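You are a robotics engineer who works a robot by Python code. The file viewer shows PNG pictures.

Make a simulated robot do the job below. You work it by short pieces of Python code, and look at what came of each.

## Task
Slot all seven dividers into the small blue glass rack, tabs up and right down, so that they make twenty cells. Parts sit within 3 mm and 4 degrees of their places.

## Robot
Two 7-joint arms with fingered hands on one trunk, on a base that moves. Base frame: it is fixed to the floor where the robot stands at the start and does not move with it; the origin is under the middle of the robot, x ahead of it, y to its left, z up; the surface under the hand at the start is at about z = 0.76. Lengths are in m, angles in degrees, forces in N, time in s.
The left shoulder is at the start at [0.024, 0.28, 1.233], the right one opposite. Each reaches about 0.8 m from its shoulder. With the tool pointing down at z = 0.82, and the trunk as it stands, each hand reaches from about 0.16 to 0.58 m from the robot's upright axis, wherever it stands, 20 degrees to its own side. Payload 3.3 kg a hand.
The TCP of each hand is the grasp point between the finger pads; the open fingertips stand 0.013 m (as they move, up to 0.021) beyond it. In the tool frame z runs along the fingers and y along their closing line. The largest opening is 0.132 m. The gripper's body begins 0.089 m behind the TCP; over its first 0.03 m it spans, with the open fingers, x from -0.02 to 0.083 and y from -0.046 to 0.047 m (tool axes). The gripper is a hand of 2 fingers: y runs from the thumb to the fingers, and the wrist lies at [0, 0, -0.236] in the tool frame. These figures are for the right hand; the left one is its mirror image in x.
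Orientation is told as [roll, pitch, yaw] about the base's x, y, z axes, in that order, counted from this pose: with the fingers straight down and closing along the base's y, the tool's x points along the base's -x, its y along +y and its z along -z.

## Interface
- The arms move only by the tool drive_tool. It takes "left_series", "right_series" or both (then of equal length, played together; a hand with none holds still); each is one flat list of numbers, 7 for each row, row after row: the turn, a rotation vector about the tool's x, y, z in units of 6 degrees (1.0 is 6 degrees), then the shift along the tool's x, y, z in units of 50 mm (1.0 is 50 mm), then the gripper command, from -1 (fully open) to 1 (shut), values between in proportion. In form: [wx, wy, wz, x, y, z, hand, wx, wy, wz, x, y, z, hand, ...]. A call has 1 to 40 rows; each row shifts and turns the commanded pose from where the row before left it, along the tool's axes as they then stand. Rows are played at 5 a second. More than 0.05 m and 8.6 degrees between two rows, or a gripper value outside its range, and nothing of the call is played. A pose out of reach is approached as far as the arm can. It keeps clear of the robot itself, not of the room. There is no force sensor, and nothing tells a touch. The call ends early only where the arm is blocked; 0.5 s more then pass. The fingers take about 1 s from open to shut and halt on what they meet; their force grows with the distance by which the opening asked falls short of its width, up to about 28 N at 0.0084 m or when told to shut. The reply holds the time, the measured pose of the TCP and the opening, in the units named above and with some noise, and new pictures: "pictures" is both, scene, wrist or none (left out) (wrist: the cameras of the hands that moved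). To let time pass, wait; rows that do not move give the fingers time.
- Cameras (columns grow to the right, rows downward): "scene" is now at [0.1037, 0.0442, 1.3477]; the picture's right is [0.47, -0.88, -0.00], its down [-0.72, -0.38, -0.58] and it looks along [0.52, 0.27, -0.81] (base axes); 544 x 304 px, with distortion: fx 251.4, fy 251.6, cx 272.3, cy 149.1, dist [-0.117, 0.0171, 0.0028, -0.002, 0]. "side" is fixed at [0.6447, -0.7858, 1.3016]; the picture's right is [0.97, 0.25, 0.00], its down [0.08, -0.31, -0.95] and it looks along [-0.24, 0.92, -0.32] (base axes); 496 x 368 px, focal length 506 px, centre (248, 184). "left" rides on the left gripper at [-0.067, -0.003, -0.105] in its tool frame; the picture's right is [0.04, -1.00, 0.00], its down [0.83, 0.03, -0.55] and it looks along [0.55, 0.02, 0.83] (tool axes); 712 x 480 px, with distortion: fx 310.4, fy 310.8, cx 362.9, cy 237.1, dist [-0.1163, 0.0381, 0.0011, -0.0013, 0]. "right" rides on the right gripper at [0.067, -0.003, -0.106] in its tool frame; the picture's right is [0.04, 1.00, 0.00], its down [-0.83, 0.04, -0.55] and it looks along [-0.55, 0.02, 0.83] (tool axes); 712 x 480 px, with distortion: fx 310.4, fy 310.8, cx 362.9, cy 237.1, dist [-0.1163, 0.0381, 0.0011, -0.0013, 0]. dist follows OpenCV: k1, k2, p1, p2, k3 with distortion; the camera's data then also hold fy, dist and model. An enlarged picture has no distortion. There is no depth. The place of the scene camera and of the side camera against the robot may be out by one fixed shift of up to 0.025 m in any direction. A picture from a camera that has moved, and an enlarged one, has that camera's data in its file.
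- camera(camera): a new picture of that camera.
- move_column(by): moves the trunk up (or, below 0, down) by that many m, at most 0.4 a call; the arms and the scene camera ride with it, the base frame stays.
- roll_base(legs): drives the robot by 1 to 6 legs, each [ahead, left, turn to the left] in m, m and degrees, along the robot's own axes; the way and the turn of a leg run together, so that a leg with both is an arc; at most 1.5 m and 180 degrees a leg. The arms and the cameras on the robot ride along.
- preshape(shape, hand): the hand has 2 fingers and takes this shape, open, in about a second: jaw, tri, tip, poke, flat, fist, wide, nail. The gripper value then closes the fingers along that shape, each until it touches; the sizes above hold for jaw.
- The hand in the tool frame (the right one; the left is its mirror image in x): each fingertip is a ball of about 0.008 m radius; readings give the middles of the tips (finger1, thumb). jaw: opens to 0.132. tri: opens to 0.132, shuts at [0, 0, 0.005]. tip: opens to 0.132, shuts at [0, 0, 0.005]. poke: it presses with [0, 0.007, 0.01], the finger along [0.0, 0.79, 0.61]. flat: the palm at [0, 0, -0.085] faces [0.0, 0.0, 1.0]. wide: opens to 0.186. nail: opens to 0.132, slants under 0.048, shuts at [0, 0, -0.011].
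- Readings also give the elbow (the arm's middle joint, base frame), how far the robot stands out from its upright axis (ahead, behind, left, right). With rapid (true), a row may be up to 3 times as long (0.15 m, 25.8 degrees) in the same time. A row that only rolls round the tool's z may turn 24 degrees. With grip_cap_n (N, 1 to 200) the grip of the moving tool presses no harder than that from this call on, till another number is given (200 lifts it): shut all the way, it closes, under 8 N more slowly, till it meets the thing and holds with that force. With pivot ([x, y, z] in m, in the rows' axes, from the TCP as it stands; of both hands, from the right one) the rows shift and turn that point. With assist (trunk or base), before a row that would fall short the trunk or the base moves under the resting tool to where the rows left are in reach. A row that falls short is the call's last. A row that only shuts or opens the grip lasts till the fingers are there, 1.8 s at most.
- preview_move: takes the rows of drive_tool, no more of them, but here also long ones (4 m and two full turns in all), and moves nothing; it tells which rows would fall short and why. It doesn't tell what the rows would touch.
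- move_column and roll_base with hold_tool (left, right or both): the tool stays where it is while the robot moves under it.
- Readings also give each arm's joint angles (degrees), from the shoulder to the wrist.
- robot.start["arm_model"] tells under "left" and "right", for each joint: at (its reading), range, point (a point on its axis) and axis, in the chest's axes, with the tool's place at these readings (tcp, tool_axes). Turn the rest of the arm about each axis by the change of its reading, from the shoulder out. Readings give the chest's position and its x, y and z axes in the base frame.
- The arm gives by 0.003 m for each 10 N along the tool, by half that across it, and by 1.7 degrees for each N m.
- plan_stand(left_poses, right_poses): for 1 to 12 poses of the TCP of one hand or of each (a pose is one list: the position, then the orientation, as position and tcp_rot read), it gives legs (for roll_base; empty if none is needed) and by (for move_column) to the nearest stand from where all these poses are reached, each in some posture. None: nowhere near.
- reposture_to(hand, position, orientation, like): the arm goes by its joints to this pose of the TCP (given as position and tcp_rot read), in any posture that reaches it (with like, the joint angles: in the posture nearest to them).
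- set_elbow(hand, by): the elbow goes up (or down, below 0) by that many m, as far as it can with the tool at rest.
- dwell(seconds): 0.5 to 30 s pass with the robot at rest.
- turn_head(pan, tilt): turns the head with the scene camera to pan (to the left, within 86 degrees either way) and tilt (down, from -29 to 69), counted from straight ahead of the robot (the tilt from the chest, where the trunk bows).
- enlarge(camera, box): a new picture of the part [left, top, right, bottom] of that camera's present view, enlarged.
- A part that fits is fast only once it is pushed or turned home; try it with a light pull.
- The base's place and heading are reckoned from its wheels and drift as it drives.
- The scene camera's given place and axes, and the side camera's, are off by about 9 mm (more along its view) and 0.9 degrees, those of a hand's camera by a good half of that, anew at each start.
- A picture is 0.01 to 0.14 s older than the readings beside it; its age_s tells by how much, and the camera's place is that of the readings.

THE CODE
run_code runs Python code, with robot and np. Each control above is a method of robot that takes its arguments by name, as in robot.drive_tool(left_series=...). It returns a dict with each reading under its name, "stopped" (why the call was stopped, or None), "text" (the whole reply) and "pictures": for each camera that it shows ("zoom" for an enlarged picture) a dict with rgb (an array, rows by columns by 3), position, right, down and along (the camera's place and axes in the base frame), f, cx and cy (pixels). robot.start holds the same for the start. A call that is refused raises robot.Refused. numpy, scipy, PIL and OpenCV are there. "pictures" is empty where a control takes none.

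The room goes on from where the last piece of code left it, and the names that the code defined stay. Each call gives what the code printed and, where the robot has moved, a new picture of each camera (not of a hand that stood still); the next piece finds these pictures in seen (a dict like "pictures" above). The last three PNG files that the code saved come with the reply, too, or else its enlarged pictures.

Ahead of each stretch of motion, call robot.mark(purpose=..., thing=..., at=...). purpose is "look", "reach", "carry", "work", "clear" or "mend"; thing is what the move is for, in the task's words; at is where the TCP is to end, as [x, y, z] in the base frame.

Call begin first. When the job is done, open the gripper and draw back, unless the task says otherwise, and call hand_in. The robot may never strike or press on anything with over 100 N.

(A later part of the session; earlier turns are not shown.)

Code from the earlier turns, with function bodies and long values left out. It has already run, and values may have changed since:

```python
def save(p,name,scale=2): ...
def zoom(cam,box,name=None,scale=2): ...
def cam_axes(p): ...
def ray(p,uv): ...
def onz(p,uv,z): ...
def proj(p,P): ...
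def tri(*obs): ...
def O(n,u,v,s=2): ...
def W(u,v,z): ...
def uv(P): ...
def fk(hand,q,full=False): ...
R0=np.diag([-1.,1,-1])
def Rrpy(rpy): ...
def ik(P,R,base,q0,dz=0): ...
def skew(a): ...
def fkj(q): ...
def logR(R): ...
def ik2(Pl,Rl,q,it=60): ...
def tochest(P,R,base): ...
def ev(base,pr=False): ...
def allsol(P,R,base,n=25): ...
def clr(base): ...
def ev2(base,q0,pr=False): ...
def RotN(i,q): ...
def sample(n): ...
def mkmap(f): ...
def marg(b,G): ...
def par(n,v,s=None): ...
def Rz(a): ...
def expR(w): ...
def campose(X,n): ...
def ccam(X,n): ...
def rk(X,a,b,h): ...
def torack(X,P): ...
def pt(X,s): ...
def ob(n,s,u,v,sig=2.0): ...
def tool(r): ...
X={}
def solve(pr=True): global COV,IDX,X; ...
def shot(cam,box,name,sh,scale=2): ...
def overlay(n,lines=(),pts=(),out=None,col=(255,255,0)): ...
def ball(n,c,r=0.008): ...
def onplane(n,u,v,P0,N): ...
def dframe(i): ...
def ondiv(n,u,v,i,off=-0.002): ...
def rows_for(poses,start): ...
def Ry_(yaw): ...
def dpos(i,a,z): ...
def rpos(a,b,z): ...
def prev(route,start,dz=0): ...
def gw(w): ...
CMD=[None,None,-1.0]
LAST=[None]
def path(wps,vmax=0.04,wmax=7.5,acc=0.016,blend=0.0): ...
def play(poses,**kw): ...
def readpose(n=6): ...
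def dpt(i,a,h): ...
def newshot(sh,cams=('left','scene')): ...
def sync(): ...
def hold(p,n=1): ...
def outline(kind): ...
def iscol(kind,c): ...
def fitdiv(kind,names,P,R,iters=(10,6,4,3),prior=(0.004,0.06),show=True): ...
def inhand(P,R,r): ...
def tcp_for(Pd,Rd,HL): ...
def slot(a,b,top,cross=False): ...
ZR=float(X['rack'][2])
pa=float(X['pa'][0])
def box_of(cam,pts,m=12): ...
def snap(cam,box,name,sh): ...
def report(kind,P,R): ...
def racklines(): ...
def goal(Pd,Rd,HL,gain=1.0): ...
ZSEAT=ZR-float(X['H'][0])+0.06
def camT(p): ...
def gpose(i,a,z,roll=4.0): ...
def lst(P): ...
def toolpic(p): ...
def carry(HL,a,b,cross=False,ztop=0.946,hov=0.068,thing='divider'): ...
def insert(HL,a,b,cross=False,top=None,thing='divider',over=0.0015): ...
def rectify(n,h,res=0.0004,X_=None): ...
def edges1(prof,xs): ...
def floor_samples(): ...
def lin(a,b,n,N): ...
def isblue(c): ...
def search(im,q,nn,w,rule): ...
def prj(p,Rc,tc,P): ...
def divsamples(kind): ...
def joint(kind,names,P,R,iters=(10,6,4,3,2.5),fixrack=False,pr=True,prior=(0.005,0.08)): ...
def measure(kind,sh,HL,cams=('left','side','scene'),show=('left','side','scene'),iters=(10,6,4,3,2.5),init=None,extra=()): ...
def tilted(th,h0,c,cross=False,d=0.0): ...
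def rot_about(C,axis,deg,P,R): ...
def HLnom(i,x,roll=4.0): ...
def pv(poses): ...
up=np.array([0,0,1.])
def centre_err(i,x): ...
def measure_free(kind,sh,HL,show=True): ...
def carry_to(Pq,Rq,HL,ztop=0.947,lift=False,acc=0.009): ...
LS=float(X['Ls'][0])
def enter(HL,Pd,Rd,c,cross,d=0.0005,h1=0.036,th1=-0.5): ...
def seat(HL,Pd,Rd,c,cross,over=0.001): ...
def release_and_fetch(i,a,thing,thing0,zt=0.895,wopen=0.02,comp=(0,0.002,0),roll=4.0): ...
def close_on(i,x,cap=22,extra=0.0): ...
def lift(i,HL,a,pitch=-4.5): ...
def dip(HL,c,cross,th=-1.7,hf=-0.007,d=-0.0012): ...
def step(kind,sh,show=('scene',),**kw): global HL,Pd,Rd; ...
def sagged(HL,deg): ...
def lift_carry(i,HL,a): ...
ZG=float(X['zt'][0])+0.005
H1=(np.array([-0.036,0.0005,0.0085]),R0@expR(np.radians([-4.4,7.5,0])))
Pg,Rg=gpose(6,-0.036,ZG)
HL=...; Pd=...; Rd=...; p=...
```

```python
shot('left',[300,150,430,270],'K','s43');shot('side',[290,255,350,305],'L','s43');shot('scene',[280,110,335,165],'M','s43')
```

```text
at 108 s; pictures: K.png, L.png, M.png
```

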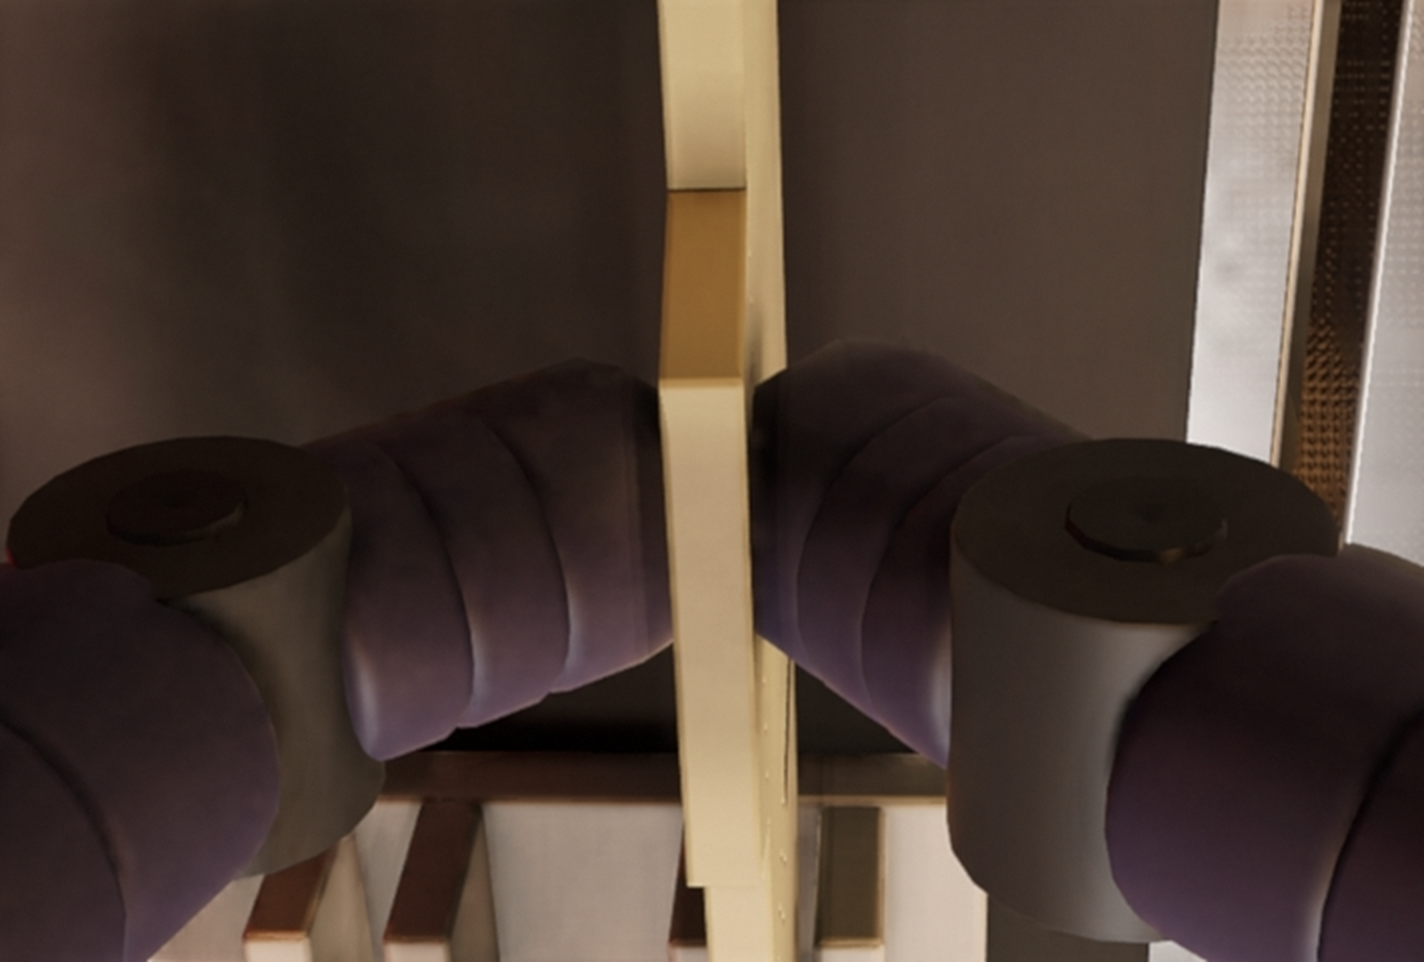

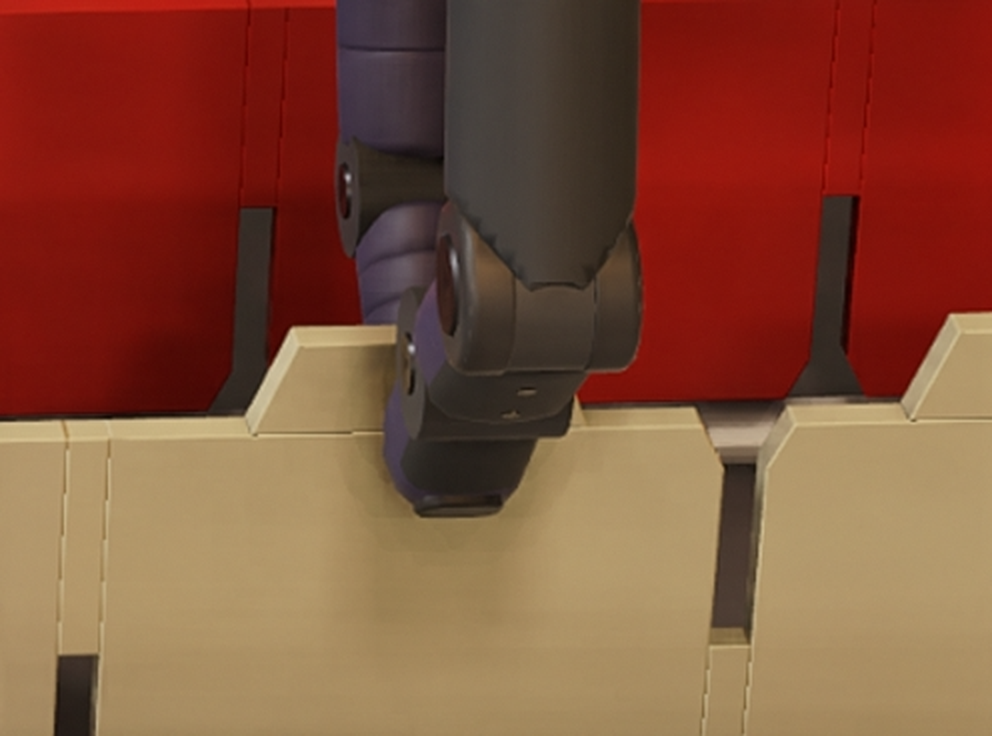

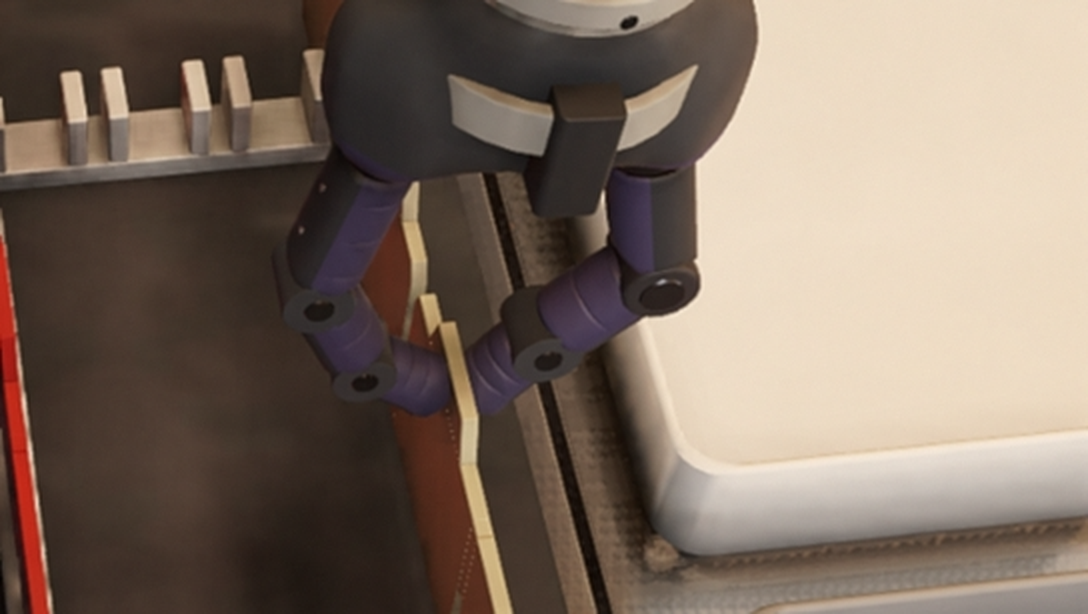

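```python
c,R=dframe(6);robot.mark(purpose='carry',thing='beige divider',at=lst(tcp_for(*slot(-1.5*pa,0,ZR+0.062,True),HL)[0]))
r=play(path([(CMD[0]+up*0.036,expR(R[:,1]*np.radians(-3))@CMD[1],1.0)],acc=0.007))
HL,Pd,Rd=measure_free('beige','s44',sagged(HL,3.5));print(Pd,np.degrees(np.arcsin(Rd[2,0])))
```

```text
t 109.8 rows 5 stopped None pos [ 0.5685 -0.0009  0.894 ] err mm [0.8 0.6 1.8] rot [3.9, -3.3, 17.1] rot err [-0.01 -0.32 -0.11] w 0.0087 [[0.0002, 0.0056, 0.0014], [0.0001, -0.008, 0.0036]] q [88.0, -1.9, -124.8, 47.1, -65.5, 17.5, -90.5]
   s44left 125 med -0.1 mad 0.21;   s44side 293 med 0.21 mad 0.34;   s44scene 110 med 1.17 mad 1.21;
in hand: pos mm [-34.5  -1.6   7.7] roll,pitch,yaw dev [-1.77  5.14 -0.12]
[0.6021 0.0083 0.8882] -1.8342952079889345
at 110 s; pictures: scene, left, side, s44side_ov.png
```

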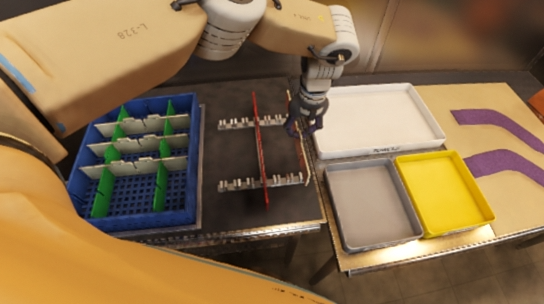

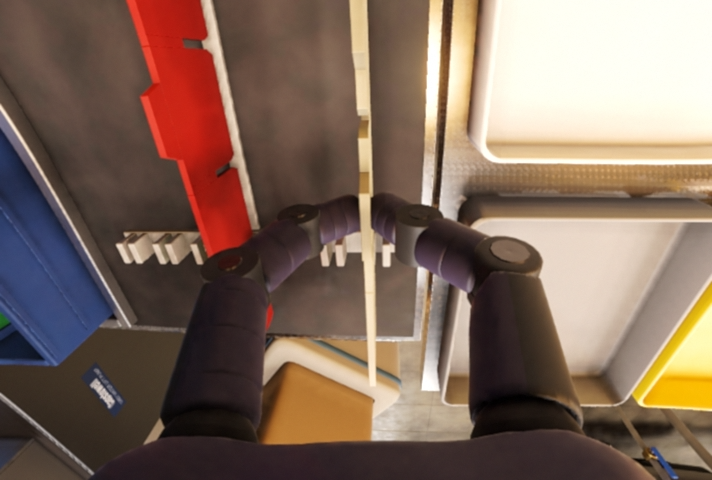

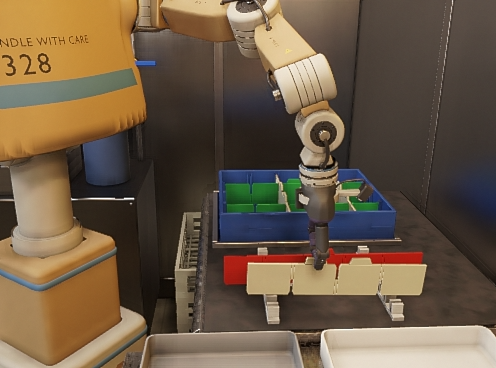

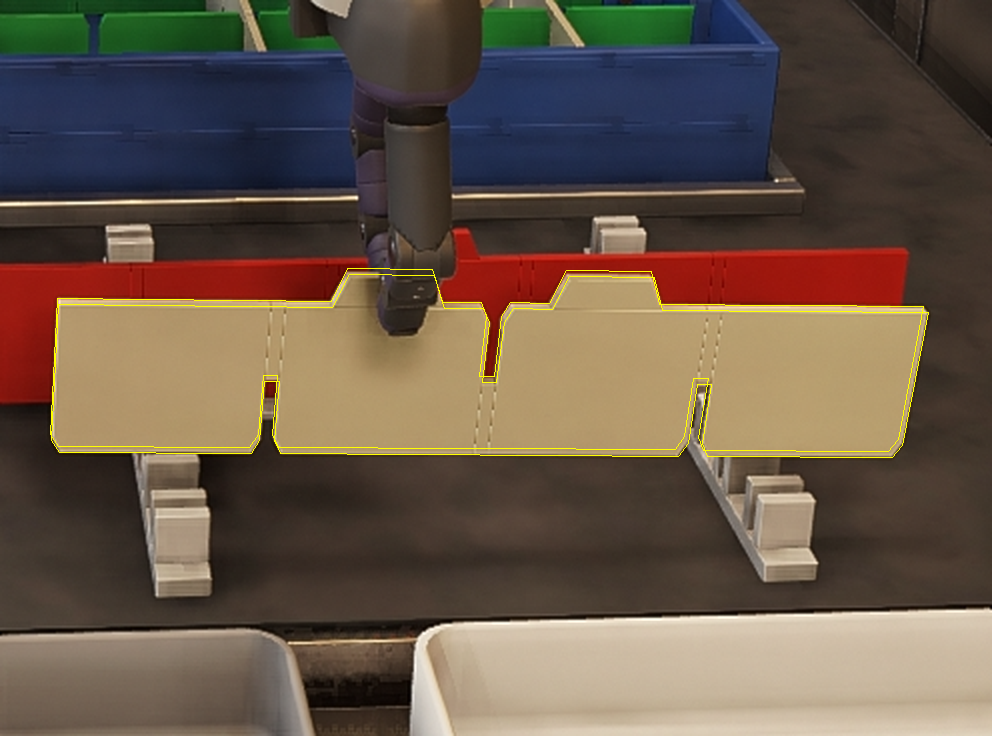

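```python
H1=sagged(HL,2.6)
Ph,Rh=tcp_for(*tilted(-1.0,0.074,-1.5*pa,True,d=-0.001),H1);Pu,Ru=tcp_for(*slot(-1.5*pa,0,0.948,True),H1)
Rl=expR(R[:,1]*np.radians(-3))@expR(R[:,0]*np.radians(-1.5))@CMD[1]
p=path([(np.r_[CMD[0][:2],0.953],Rl,1.0,(0.025,0.04)),(Pu,Ru,1.0,(0.03,0.008)),(Ph,Rh,1.0)],acc=0.009,vmax=0.038,wmax=8.0)
t=robot.preview_move(left_series=rows_for(p,CMD[:2]))['text'];print(len(p),t[:200])
print(np.round([[torack(X,P+R_@(H1[0]+H1[1]@q))[k] for q in ([-LS/2,0,-.06],[LS/2,0,-.06]) for k in range(3)] for P,R_,g in p],3))
if t.startswith('every'):
    r=play(hold(p),grip_cap_n=200);HL=H1;step('beige','s45',show=('side','scene'),iters=(16,10,6,4,3,2.5))
```

```text
17 every row is in reach
left fingertips at the last pose, as now bent (base frame): [[0.359, 0.376, 0.941], [0.372, 0.38, 0.94]]
[[-0.158 -0.455 -0.031  0.151 -0.456 -0.027]
 [-0.157 -0.455 -0.018  0.152 -0.456 -0.01 ]
 [-0.156 -0.455  0.003  0.153 -0.454  0.017]
 [-0.159 -0.441  0.017  0.148 -0.411  0.035]
 [-0.164 -0.421  0.019  0.137 -0.35   0.035]
 [-0.166 -0.4    0.019  0.122 -0.289  0.034]
 [-0.166 -0.379  0.02   0.105 -0.23   0.033]
 [-0.165 -0.356  0.02   0.084 -0.172  0.032]
 [-0.161 -0.332  0.021  0.061 -0.117  0.031]
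 [-0.156 -0.307  0.022  0.035 -0.064  0.029]
 [-0.15  -0.28   0.022  0.007 -0.013  0.028]
 [-0.143 -0.251  0.023 -0.023  0.034  0.027]
 [-0.134 -0.221  0.023 -0.054  0.078  0.026]
 [-0.127 -0.192  0.024 -0.082  0.114  0.025]
 [-0.121 -0.17   0.024 -0.103  0.139  0.024]
 [-0.117 -0.157  0.021 -0.115  0.152  0.018]
 [-0.117 -0.155  0.017 -0.117  0.154  0.011]]
t 114.4 rows 18 stopped None pos [0.3639 0.3773 0.9422] err mm [-2.2 -0.  -0.6] rot [1.7, -1.6, 107.6] rot err [ 0.08 -0.05  0.1 ] w 0.0076 [[0.0002, 0.0056, 0.0014], [-0.0009, -0.008, 0.0019]] q [105.7, 96.7, -120.7, 131.7, -81.5, -10.6, -19.2]
s45left floor 246 -0.02/0.18; s45left div 156 0.14/0.54; s45side nearout 40 0.41/0.44; s45side leftout 27 -0.08/0.14; s45side div 207 0.02/0.18; s45side2 farout 40 0.14/0.14; s45side2 leftout 20 -0.07/0.11; s45side2 farv 15 0.17/0.17; s45scene floor 167 0.01/0.16; s45scene div 171 -0.02/0.24
rack [ 0.4686  0.4458  0.8636 17.4002] shift from start (a,b mm, deg) [2.   0.37] 0.28 [('n_left_s45', array([ 0.6,  0.6,  0.2, -0.8,  0.8, -1. ])), ('n_scene_s45', array([-0.1, -0.1,  0. ,  0.4, -0.2, -1. ]))]
in hand: pos mm [-35.2  -1.8   9.9] roll,pitch,yaw dev [-1.06  8.77 -0.1 ]
   near top [-118.3 -152.1   88.9]   near bot [-118.9 -159.5   29.4]   far top [-119.8  154.8   50.3]   far bot [-120.4  147.3   -9.2]
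tilt -7.168423966575193
at 114 s; pictures: scene, left, side, s45side_ov.png, s45scene_ov.png
```

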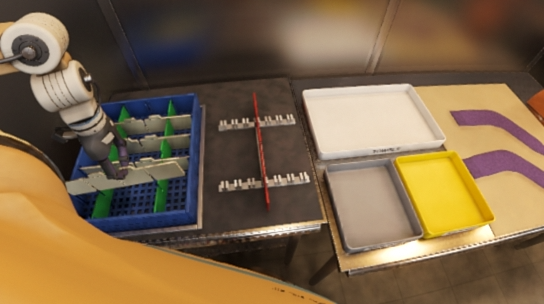

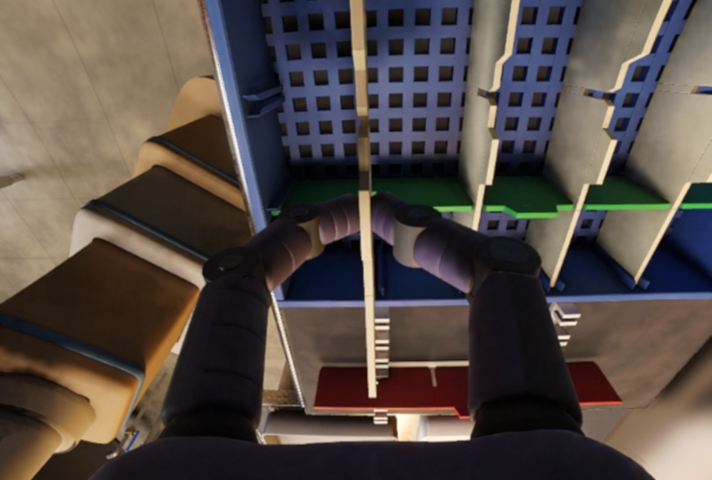

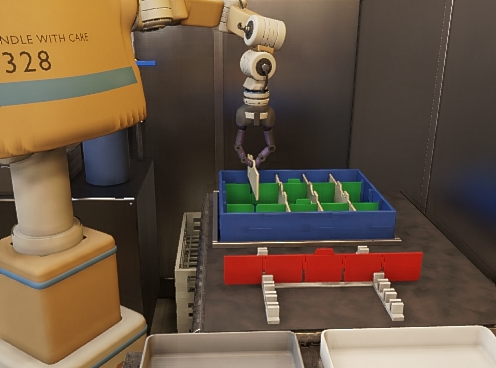

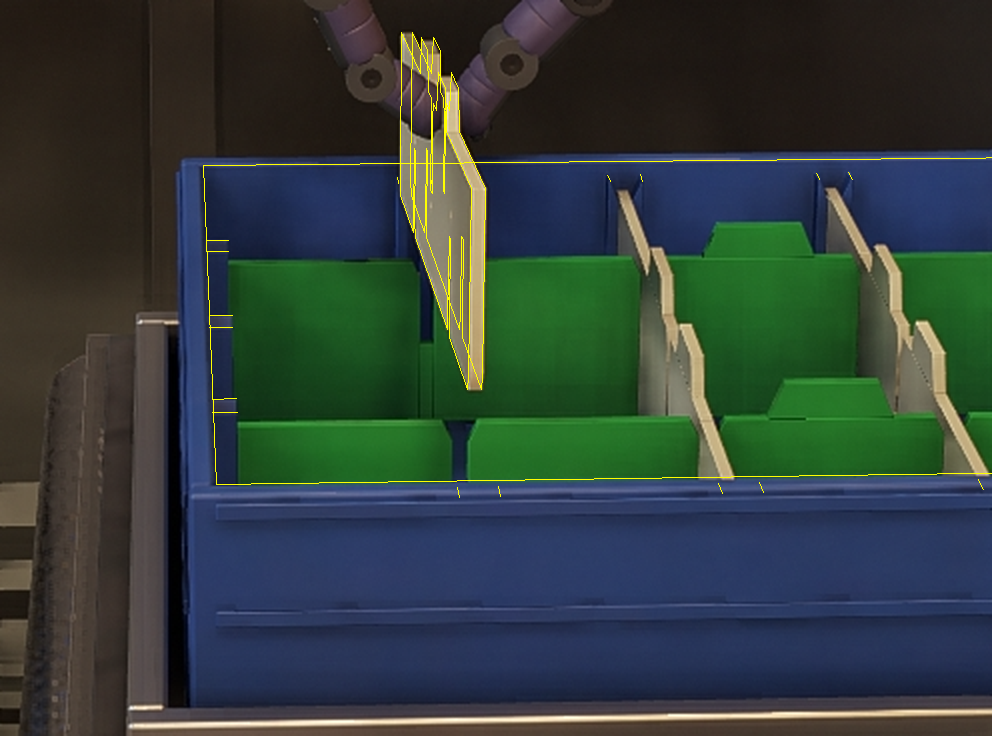

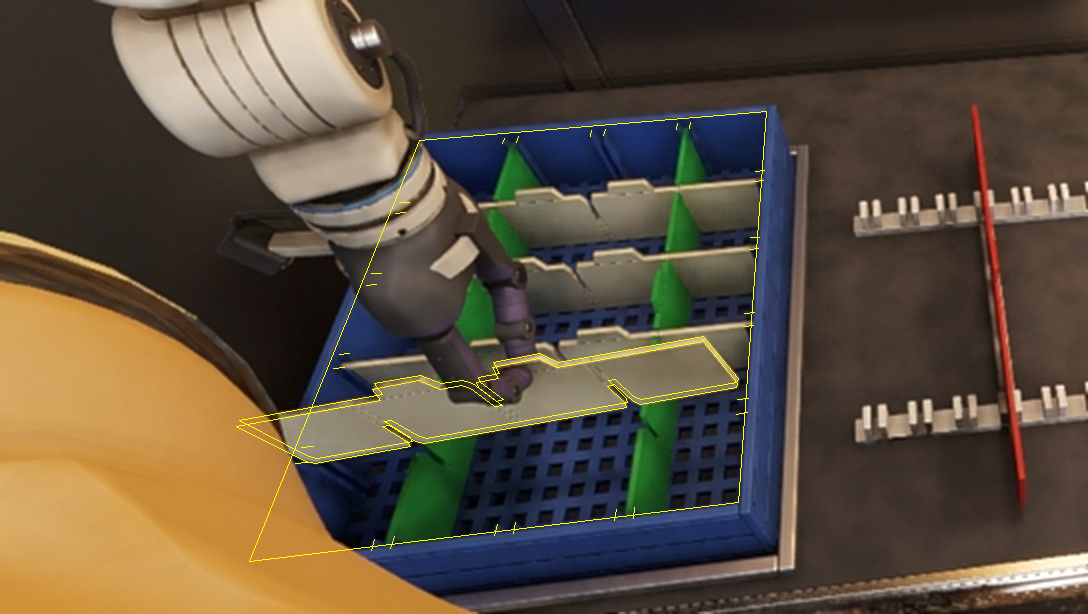

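```python
def sagged(HL,deg):
    Bl=np.array([0,0,0.0042]);Q=expR(np.array([0,1.,0])*np.radians(-deg))
    return Bl+Q.T@(HL[0]-Bl),Q.T@HL[1]
print(np.degrees(logR(R0.T@HL[1])),np.degrees(logR(R0.T@sagged(HL,1)[1])))
```

```text
[-1.062   8.7684 -0.0981] [-1.0631  9.7683 -0.0889]
at 114 s; pictures: none, as the robot has not moved
```

```python
p=[];H1=sagged(HL,0.4)
for th,hf,d in [(-6.3,-0.006,-0.0072),(-4.6,-0.005,-0.0050),(-2.8,-0.0052,-0.0028),(-1.9,-0.0056,-0.0016),(-1.6,-0.006,-0.0012)]:
    t=np.radians(th);h0=hf+0.06*np.cos(t)-LS/2*np.sin(t)
    p.append((*goal(*tilted(th,h0,-1.5*pa,True,d=d),H1),1.0))
print(np.round([torack(X,q[0]) for q in [CMD]+p],4))
robot.mark(purpose='work',thing='beige divider',at=lst(tcp_for(*slot(-1.5*pa,0,ZSEAT,True),HL)[0]))
t=robot.preview_move(left_series=rows_for(p+[(p[-1][0]-up*0.072,p[-1][1],1)],CMD[:2]))['text'];print(t[:200])
if t.startswith('every'):
    r=play(hold(p));step('beige','s46',show=('side','scene'))
```

```text
[[-0.1182 -0.0347  0.0792]
 [-0.1162 -0.0356  0.0796]
 [-0.1162 -0.0361  0.0751]
 [-0.1162 -0.0364  0.0691]
 [-0.1162 -0.0364  0.0657]
 [-0.1162 -0.0364  0.0643]]
every row is in reach
left fingertips at the last pose, as now bent (base frame): [[0.362, 0.375, 0.854], [0.375, 0.379, 0.854]]
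t 115.8 rows 6 stopped None pos [0.3675 0.3769 0.9278] err mm [-1.1  0.6 -0.1] rot [1.1, -7.5, 107.0] rot err [ 0.   -0.03 -0.31] w 0.0079 [[0.0002, 0.0056, 0.0014], [-0.0009, -0.008, 0.0019]] q [101.5, 87.1, -124.1, 130.8, -79.5, -14.9, -11.2]
s46left floor 270 -0.04/0.12; s46left div 174 0.06/0.48; s46side nearout 40 0.36/0.40; s46side leftout 25 -0.04/0.13; s46side div 212 0.02/0.18; s46side2 farout 40 0.15/0.15; s46side2 leftout 20 -0.03/0.16; s46side2 farv 15 0.20/0.20; s46scene floor 145 0.01/0.12; s46scene div 199 -0.00/0.14
rack [ 0.4686  0.4457  0.8636 17.3839] shift from start (a,b mm, deg) [1.97 0.25] 0.264 [('n_left_s46', array([ 0. ,  0.3,  0.3, -0.7,  0.9, -1.3])), ('n_scene_s46', array([ 0. , -0. ,  0.1,  0.2,  0. , -0.6]))]
in hand: pos mm [-34.2  -1.1  10.2] roll,pitch,yaw dev [-0.86  9.86 -0.03]
   near top [-116.7 -154.7   64.9]   near bot [-116.9 -157.2    5. ]   far top [-115.1  154.3   52.2]   far bot [-115.3  151.9   -7.8]
tilt -2.359282344516918
at 116 s; pictures: scene, left, side, s46side_ov.png, s46scene_ov.png
```

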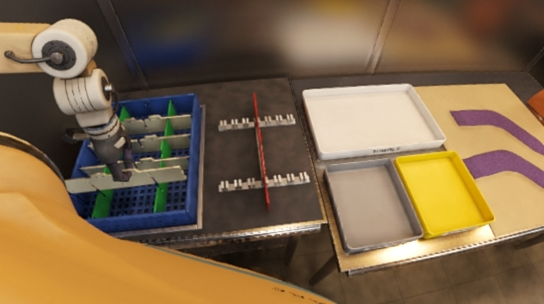

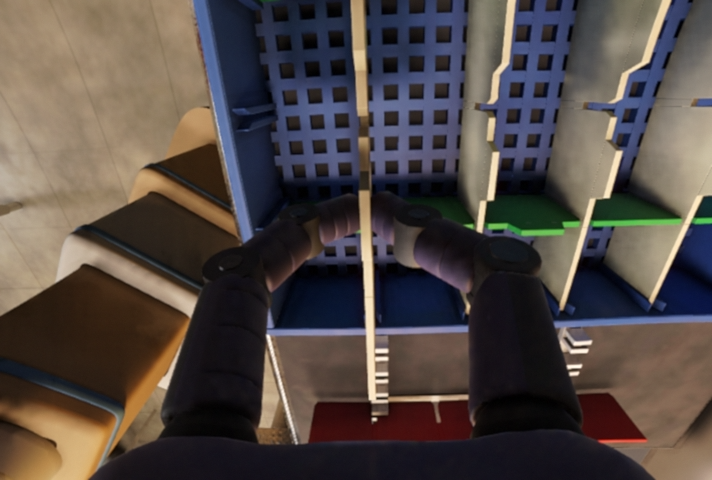

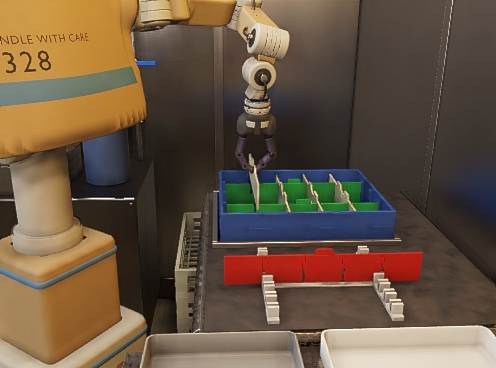

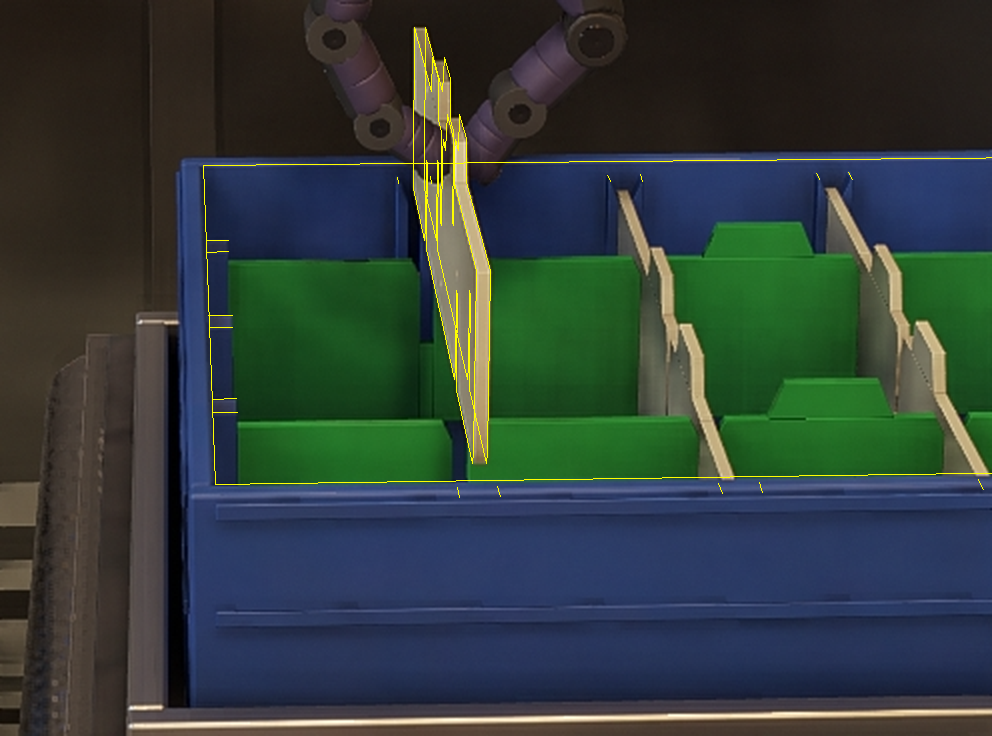

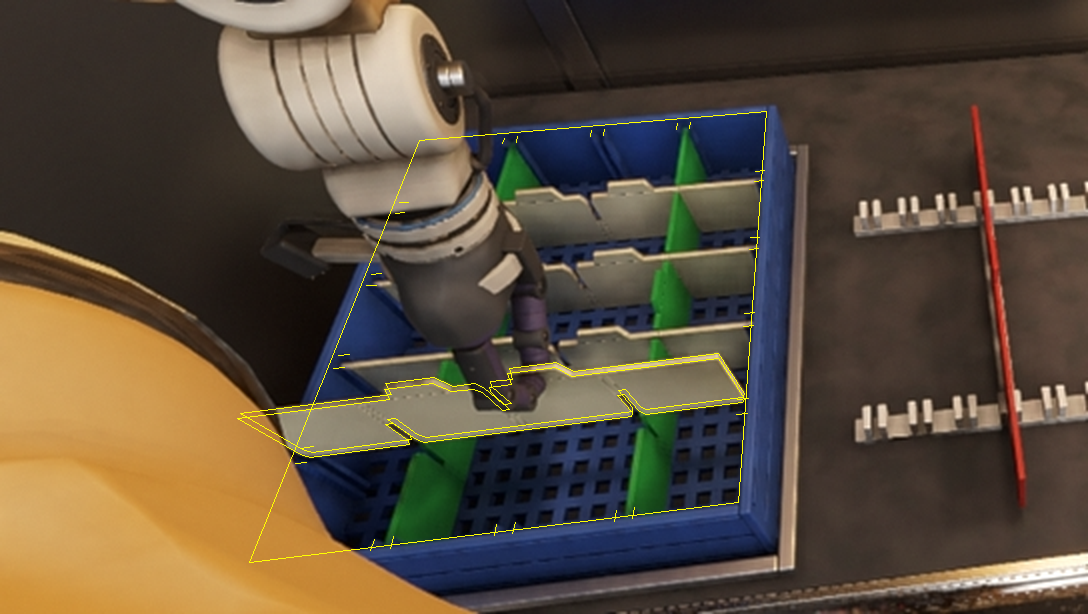

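```python
r=play(hold(enter(sagged(HL,0.5),Pd,Rd,-1.5*pa,True,d=0.0006)));step('beige','s47')
```

```text
t 117.5 rows 7 stopped None pos [0.3661 0.3766 0.9035] err mm [-1.7  0.1 -0.7] rot [0.7, -9.6, 107.6] rot err [-0.19 -0.27 -0.06] w 0.0079 [[0.0002, 0.0056, 0.0014], [-0.0009, -0.008, 0.0019]] q [95.2, 82.4, -125.0, 128.2, -75.1, -18.7, -9.0]
s47left floor 261 -0.05/0.15; s47left div 188 -0.04/0.29; s47side nearout 40 0.40/0.46; s47side leftout 23 -0.09/0.16; s47side div 182 0.14/0.21; s47side2 farout 40 0.11/0.11; s47side2 leftout 20 -0.05/0.14; s47side2 farv 15 0.22/0.22; s47scene floor 113 -0.00/0.15; s47scene div 207 -0.04/0.14
rack [ 0.4686  0.4457  0.8636 17.383 ] shift from start (a,b mm, deg) [2.   0.33] 0.263 [('n_left_s47', array([-0.6,  0.3,  0.5, -0.7, -0.4, -0.4])), ('n_scene_s47', array([ 0. ,  0. ,  0. ,  0.1,  0.1, -0.2]))]
in hand: pos mm [-34.7  -1.6  10.7] roll,pitch,yaw dev [-0.71 10.29 -0.2 ]
   near top [-116.9 -154.    37. ]   near bot [-116.9 -154.7  -23. ]   far top [-117.4  155.3   33.3]   far bot [-117.4  154.6  -26.7]
tilt -0.6867367210620731
at 118 s; pictures: scene, left, side, s47scene_ov.png
```

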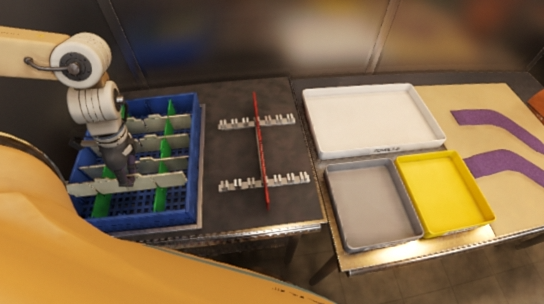

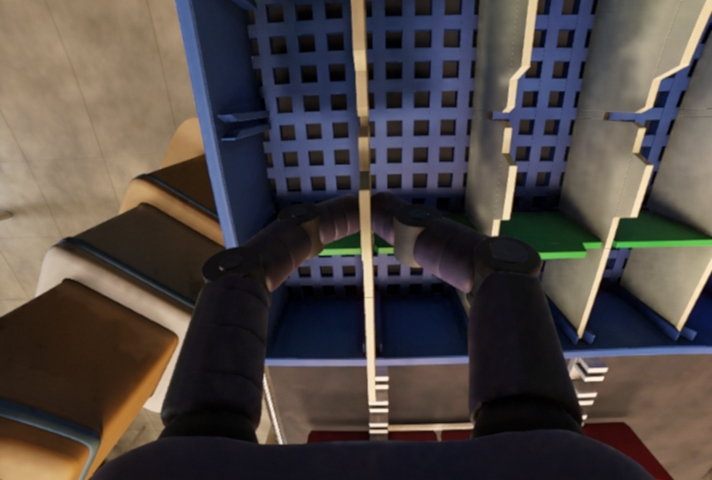

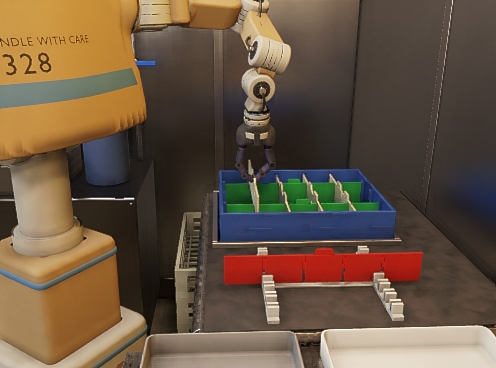

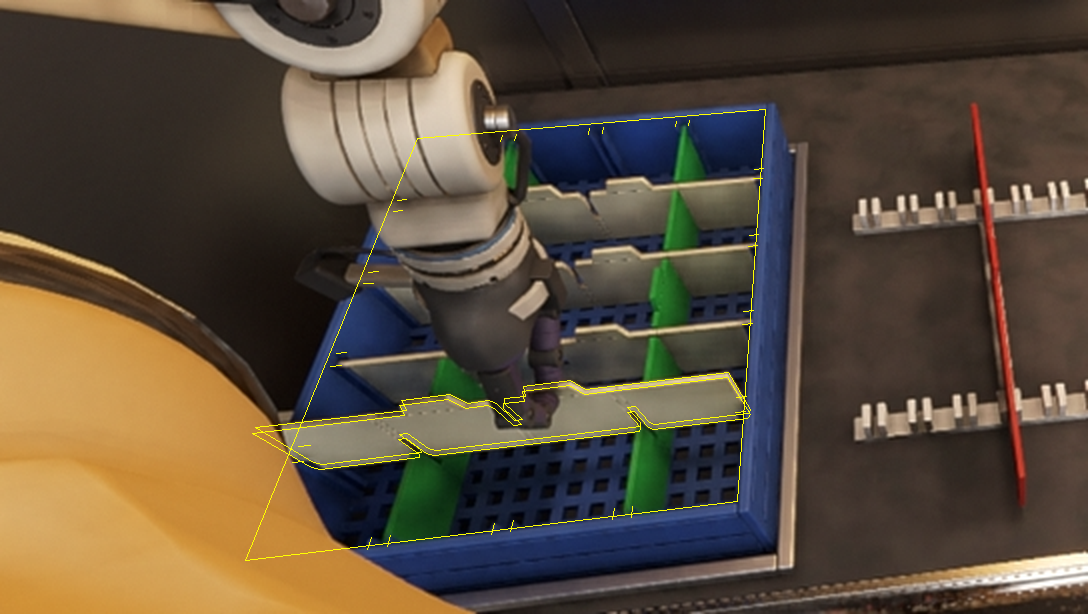

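```python
r=play(hold(seat(HL,Pd,Rd,-1.5*pa,True,over=0.002)),grip_cap_n=14);step('beige','s48',show=('side','scene'))
```

```text
t 119.3 rows 8 stopped None pos [0.3656 0.3752 0.8568] err mm [-2.7 -0.7  1.4] rot [0.7, -10.2, 107.6] rot err [-0.13 -0.25  0.02] w 0.0078 [[0.0002, 0.0056, 0.0014], [0.0001, -0.0092, 0.0036]] q [82.7, 76.9, -124.2, 120.7, -64.2, -23.3, -12.5]
s48left floor 189 -0.12/0.28; s48left div 204 -0.28/0.31; s48side nearout 40 0.26/0.29; s48side leftout 24 -0.03/0.10; s48side div 72 0.08/0.17; s48side2 farout 40 0.28/0.28; s48side2 leftout 20 -0.01/0.16; s48side2 farv 15 0.22/0.22; s48scene floor 83 -0.01/0.20; s48scene div 97 -0.06/0.15
rack [ 0.4685  0.4455  0.8636 17.4086] shift from start (a,b mm, deg) [1.88 0.16] 0.289 [('n_left_s48', array([-0.5,  0.6, -0.5, -0.4, -0. ,  0.7])), ('n_scene_s48', array([ 0. ,  0. ,  0. , -0. ,  0.2, -0.3]))]
in hand: pos mm [-34.5  -2.4  10.8] roll,pitch,yaw dev [-0.83  9.94 -0.16]
   near top [-116.9 -155.1  -12.1]   near bot [-116.8 -154.8  -72.1]   far top [-117.3  154.2  -10.7]   far bot [-117.2  154.5  -70.7]
tilt 0.26125470671101103
at 119 s; pictures: scene, left, side, s48side_ov.png, s48scene_ov.png
```

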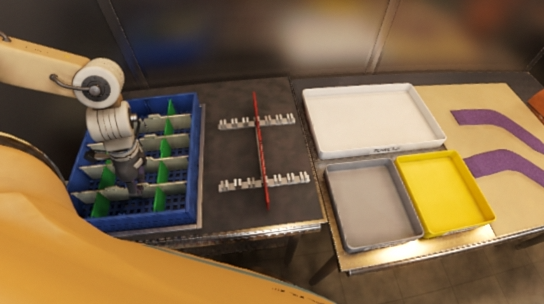

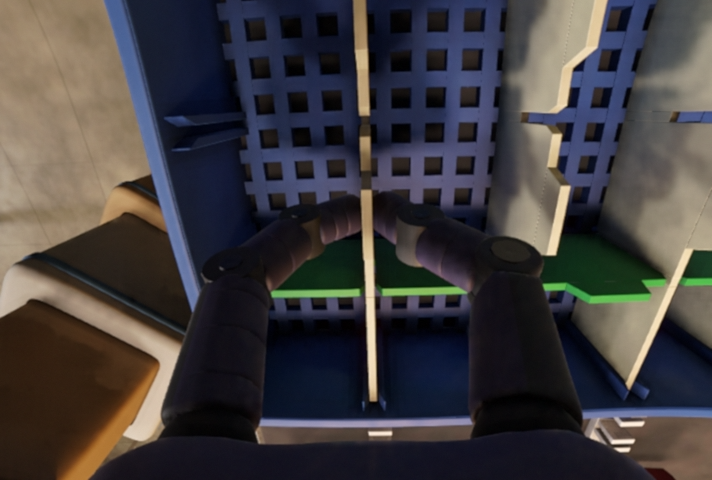

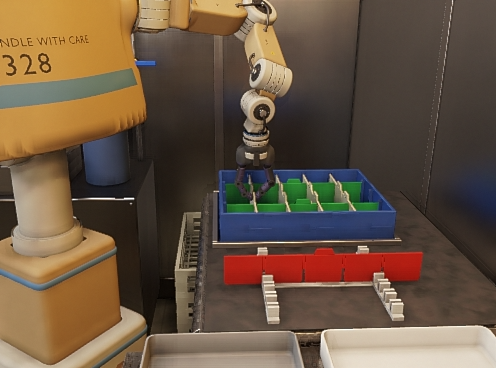

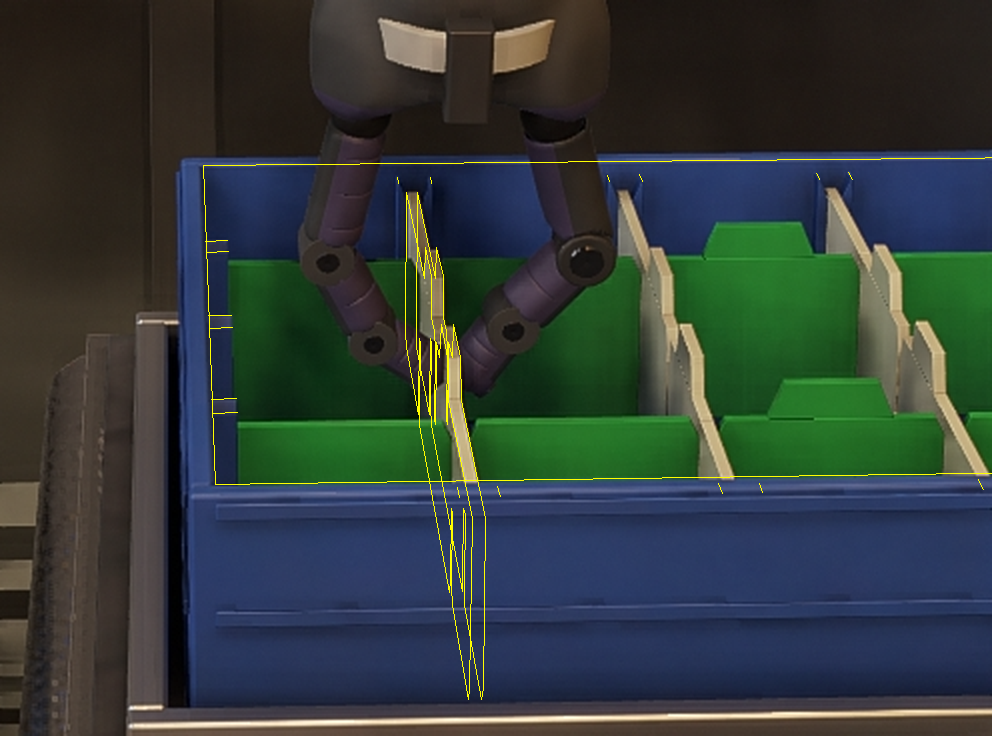

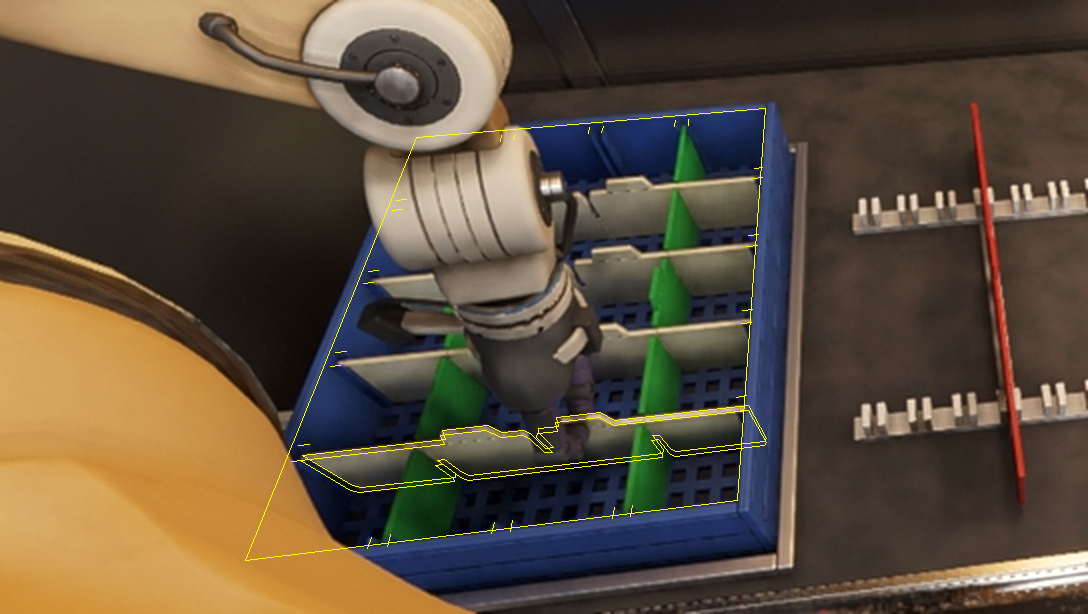

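```python
import copy
print(dframe(3)); print(gpose(3,0,ZG))
r=robot.camera(camera='scene'); 
from PIL import Image
Image.fromarray(r['pictures']['scene']['rgb']).resize((1088,608)).save('sc.png')
r=robot.camera(camera='side'); 
Image.fromarray(r['pictures']['side']['rgb']).resize((992,736)).save('sd.png')
r=robot.camera(camera='left'); 
Image.fromarray(r['pictures']['left']['rgb']).save('lf.png')
```

```text
(array([0.5702, 0.111 , 0.8523]), array([[ 0.9555, -0.295 ,  0.    ],
       [ 0.295 ,  0.9555,  0.    ],
       [ 0.    ,  0.    ,  1.    ]]))
(array([0.5703, 0.1107, 0.8572]), array([[-0.9555, -0.2943, -0.0206],
       [-0.295 ,  0.9532,  0.0667],
       [ 0.    ,  0.0698, -0.9976]]))
at 119 s; pictures: sc.png, sd.png, lf.png
```

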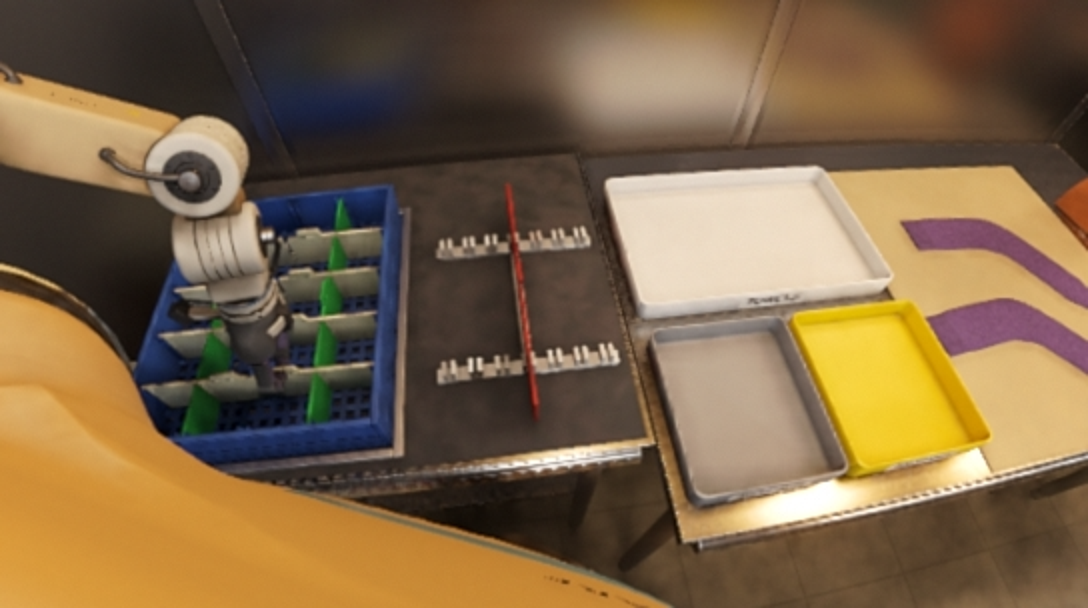

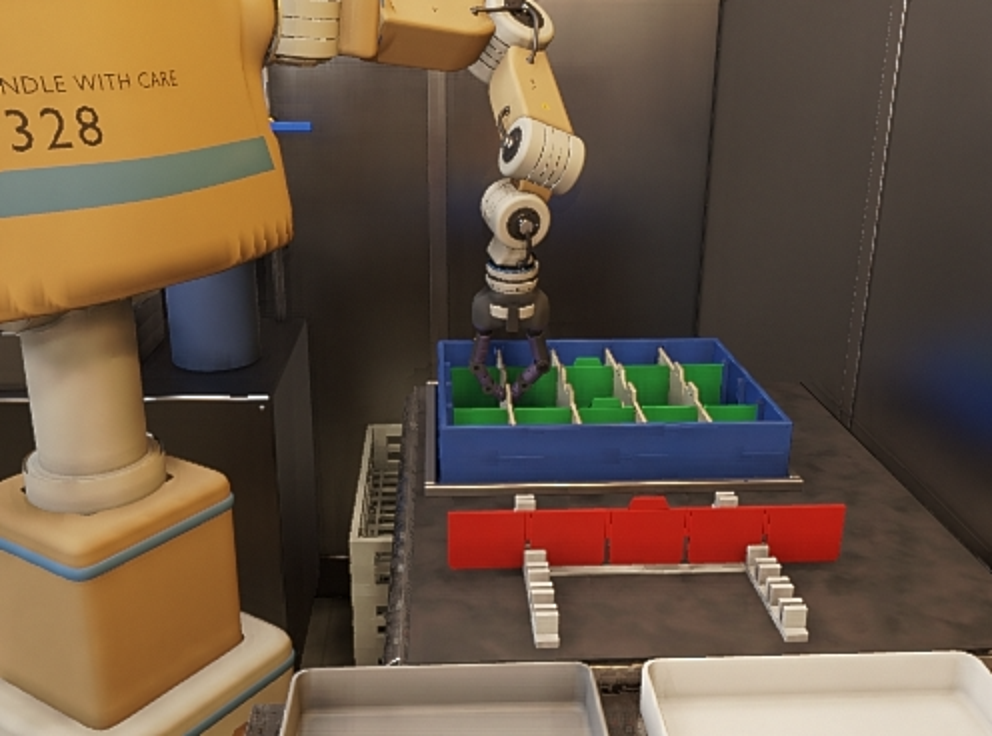

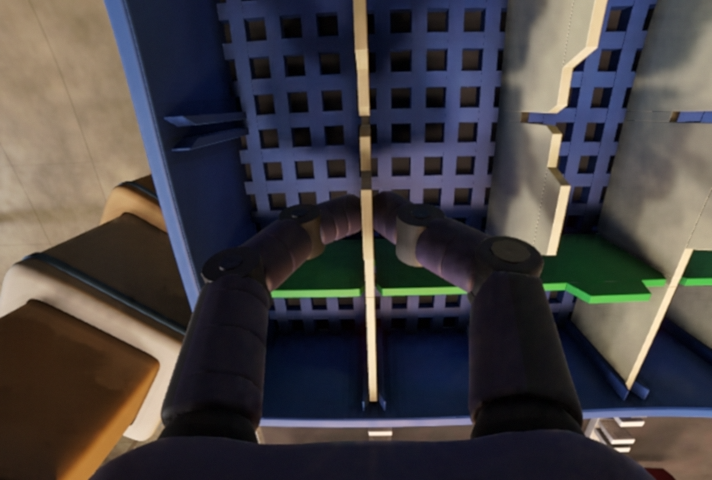

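```python
p=release_and_fetch(3,0,'red divider','beige divider',comp=(0.0005,0,-0.001))
pr=robot.preview_move(left_series=rows_for(p,CMD[:2]))['text'];print(pr[:400])
print(len(p),[np.round(q[0],3).tolist() for q in p])
if 'fall short' not in pr.split('\n')[0] or 'no row' in pr.lower() or 'none' in pr.split('\n')[0].lower():
    play(hold(p)); print(centre_err(3,0)*1000)
    shot('left',[250,100,500,400],'s49l','s49'); shot('side',[270,200,380,290],'s49s','s49')
```

```text
t 120.3 rows 1 stopped None pos [0.3666 0.3753 0.8554] err mm [-1.7 -0.6 -0. ] rot [0.8, -10.0, 107.6] rot err [-0.35 -0.21  0.04] w 0.0199 [[0.0003, 0.0169, 0.0052], [-0.0001, -0.0173, 0.0049]] q [82.5, 76.8, -124.3, 120.5, -63.8, -23.4, -12.6]
every row is in reach
left fingertips at the last pose, as now bent (base frame): [[0.564, 0.128, 0.853], [0.574, 0.094, 0.851]]
18 [[0.368, 0.376, 0.861], [0.368, 0.376, 0.874], [0.37, 0.374, 0.895], [0.383, 0.357, 0.905], [0.399, 0.335, 0.907], [0.417, 0.312, 0.908], [0.435, 0.289, 0.908], [0.452, 0.266, 0.908], [0.47, 0.243, 0.909], [0.488, 0.22, 0.909], [0.505, 0.197, 0.909], [0.523, 0.173, 0.909], [0.541, 0.15, 0.91], [0.557, 0.129, 0.908], [0.57, 0.112, 0.896], [0.571, 0.111, 0.875], [0.571, 0.111, 0.862], [0.571, 0.111, 0.856]]
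t 125.1 rows 19 stopped None pos [0.5696 0.111  0.8578] err mm [-1.2  0.2  1.6] rot [4.2, -0.2, 17.2] rot err [ 0.25 -0.13  0.04] w 0.0213 [[-0.0005, 0.0179, 0.0044], [0.0003, -0.0191, 0.0045]] q [85.6, 18.3, -123.5, 62.7, -60.3, 10.3, -95.8]
[-0.54    0.5124  0.5579]
at 125 s; pictures: scene, left, side, s49l.png, s49s.png
```

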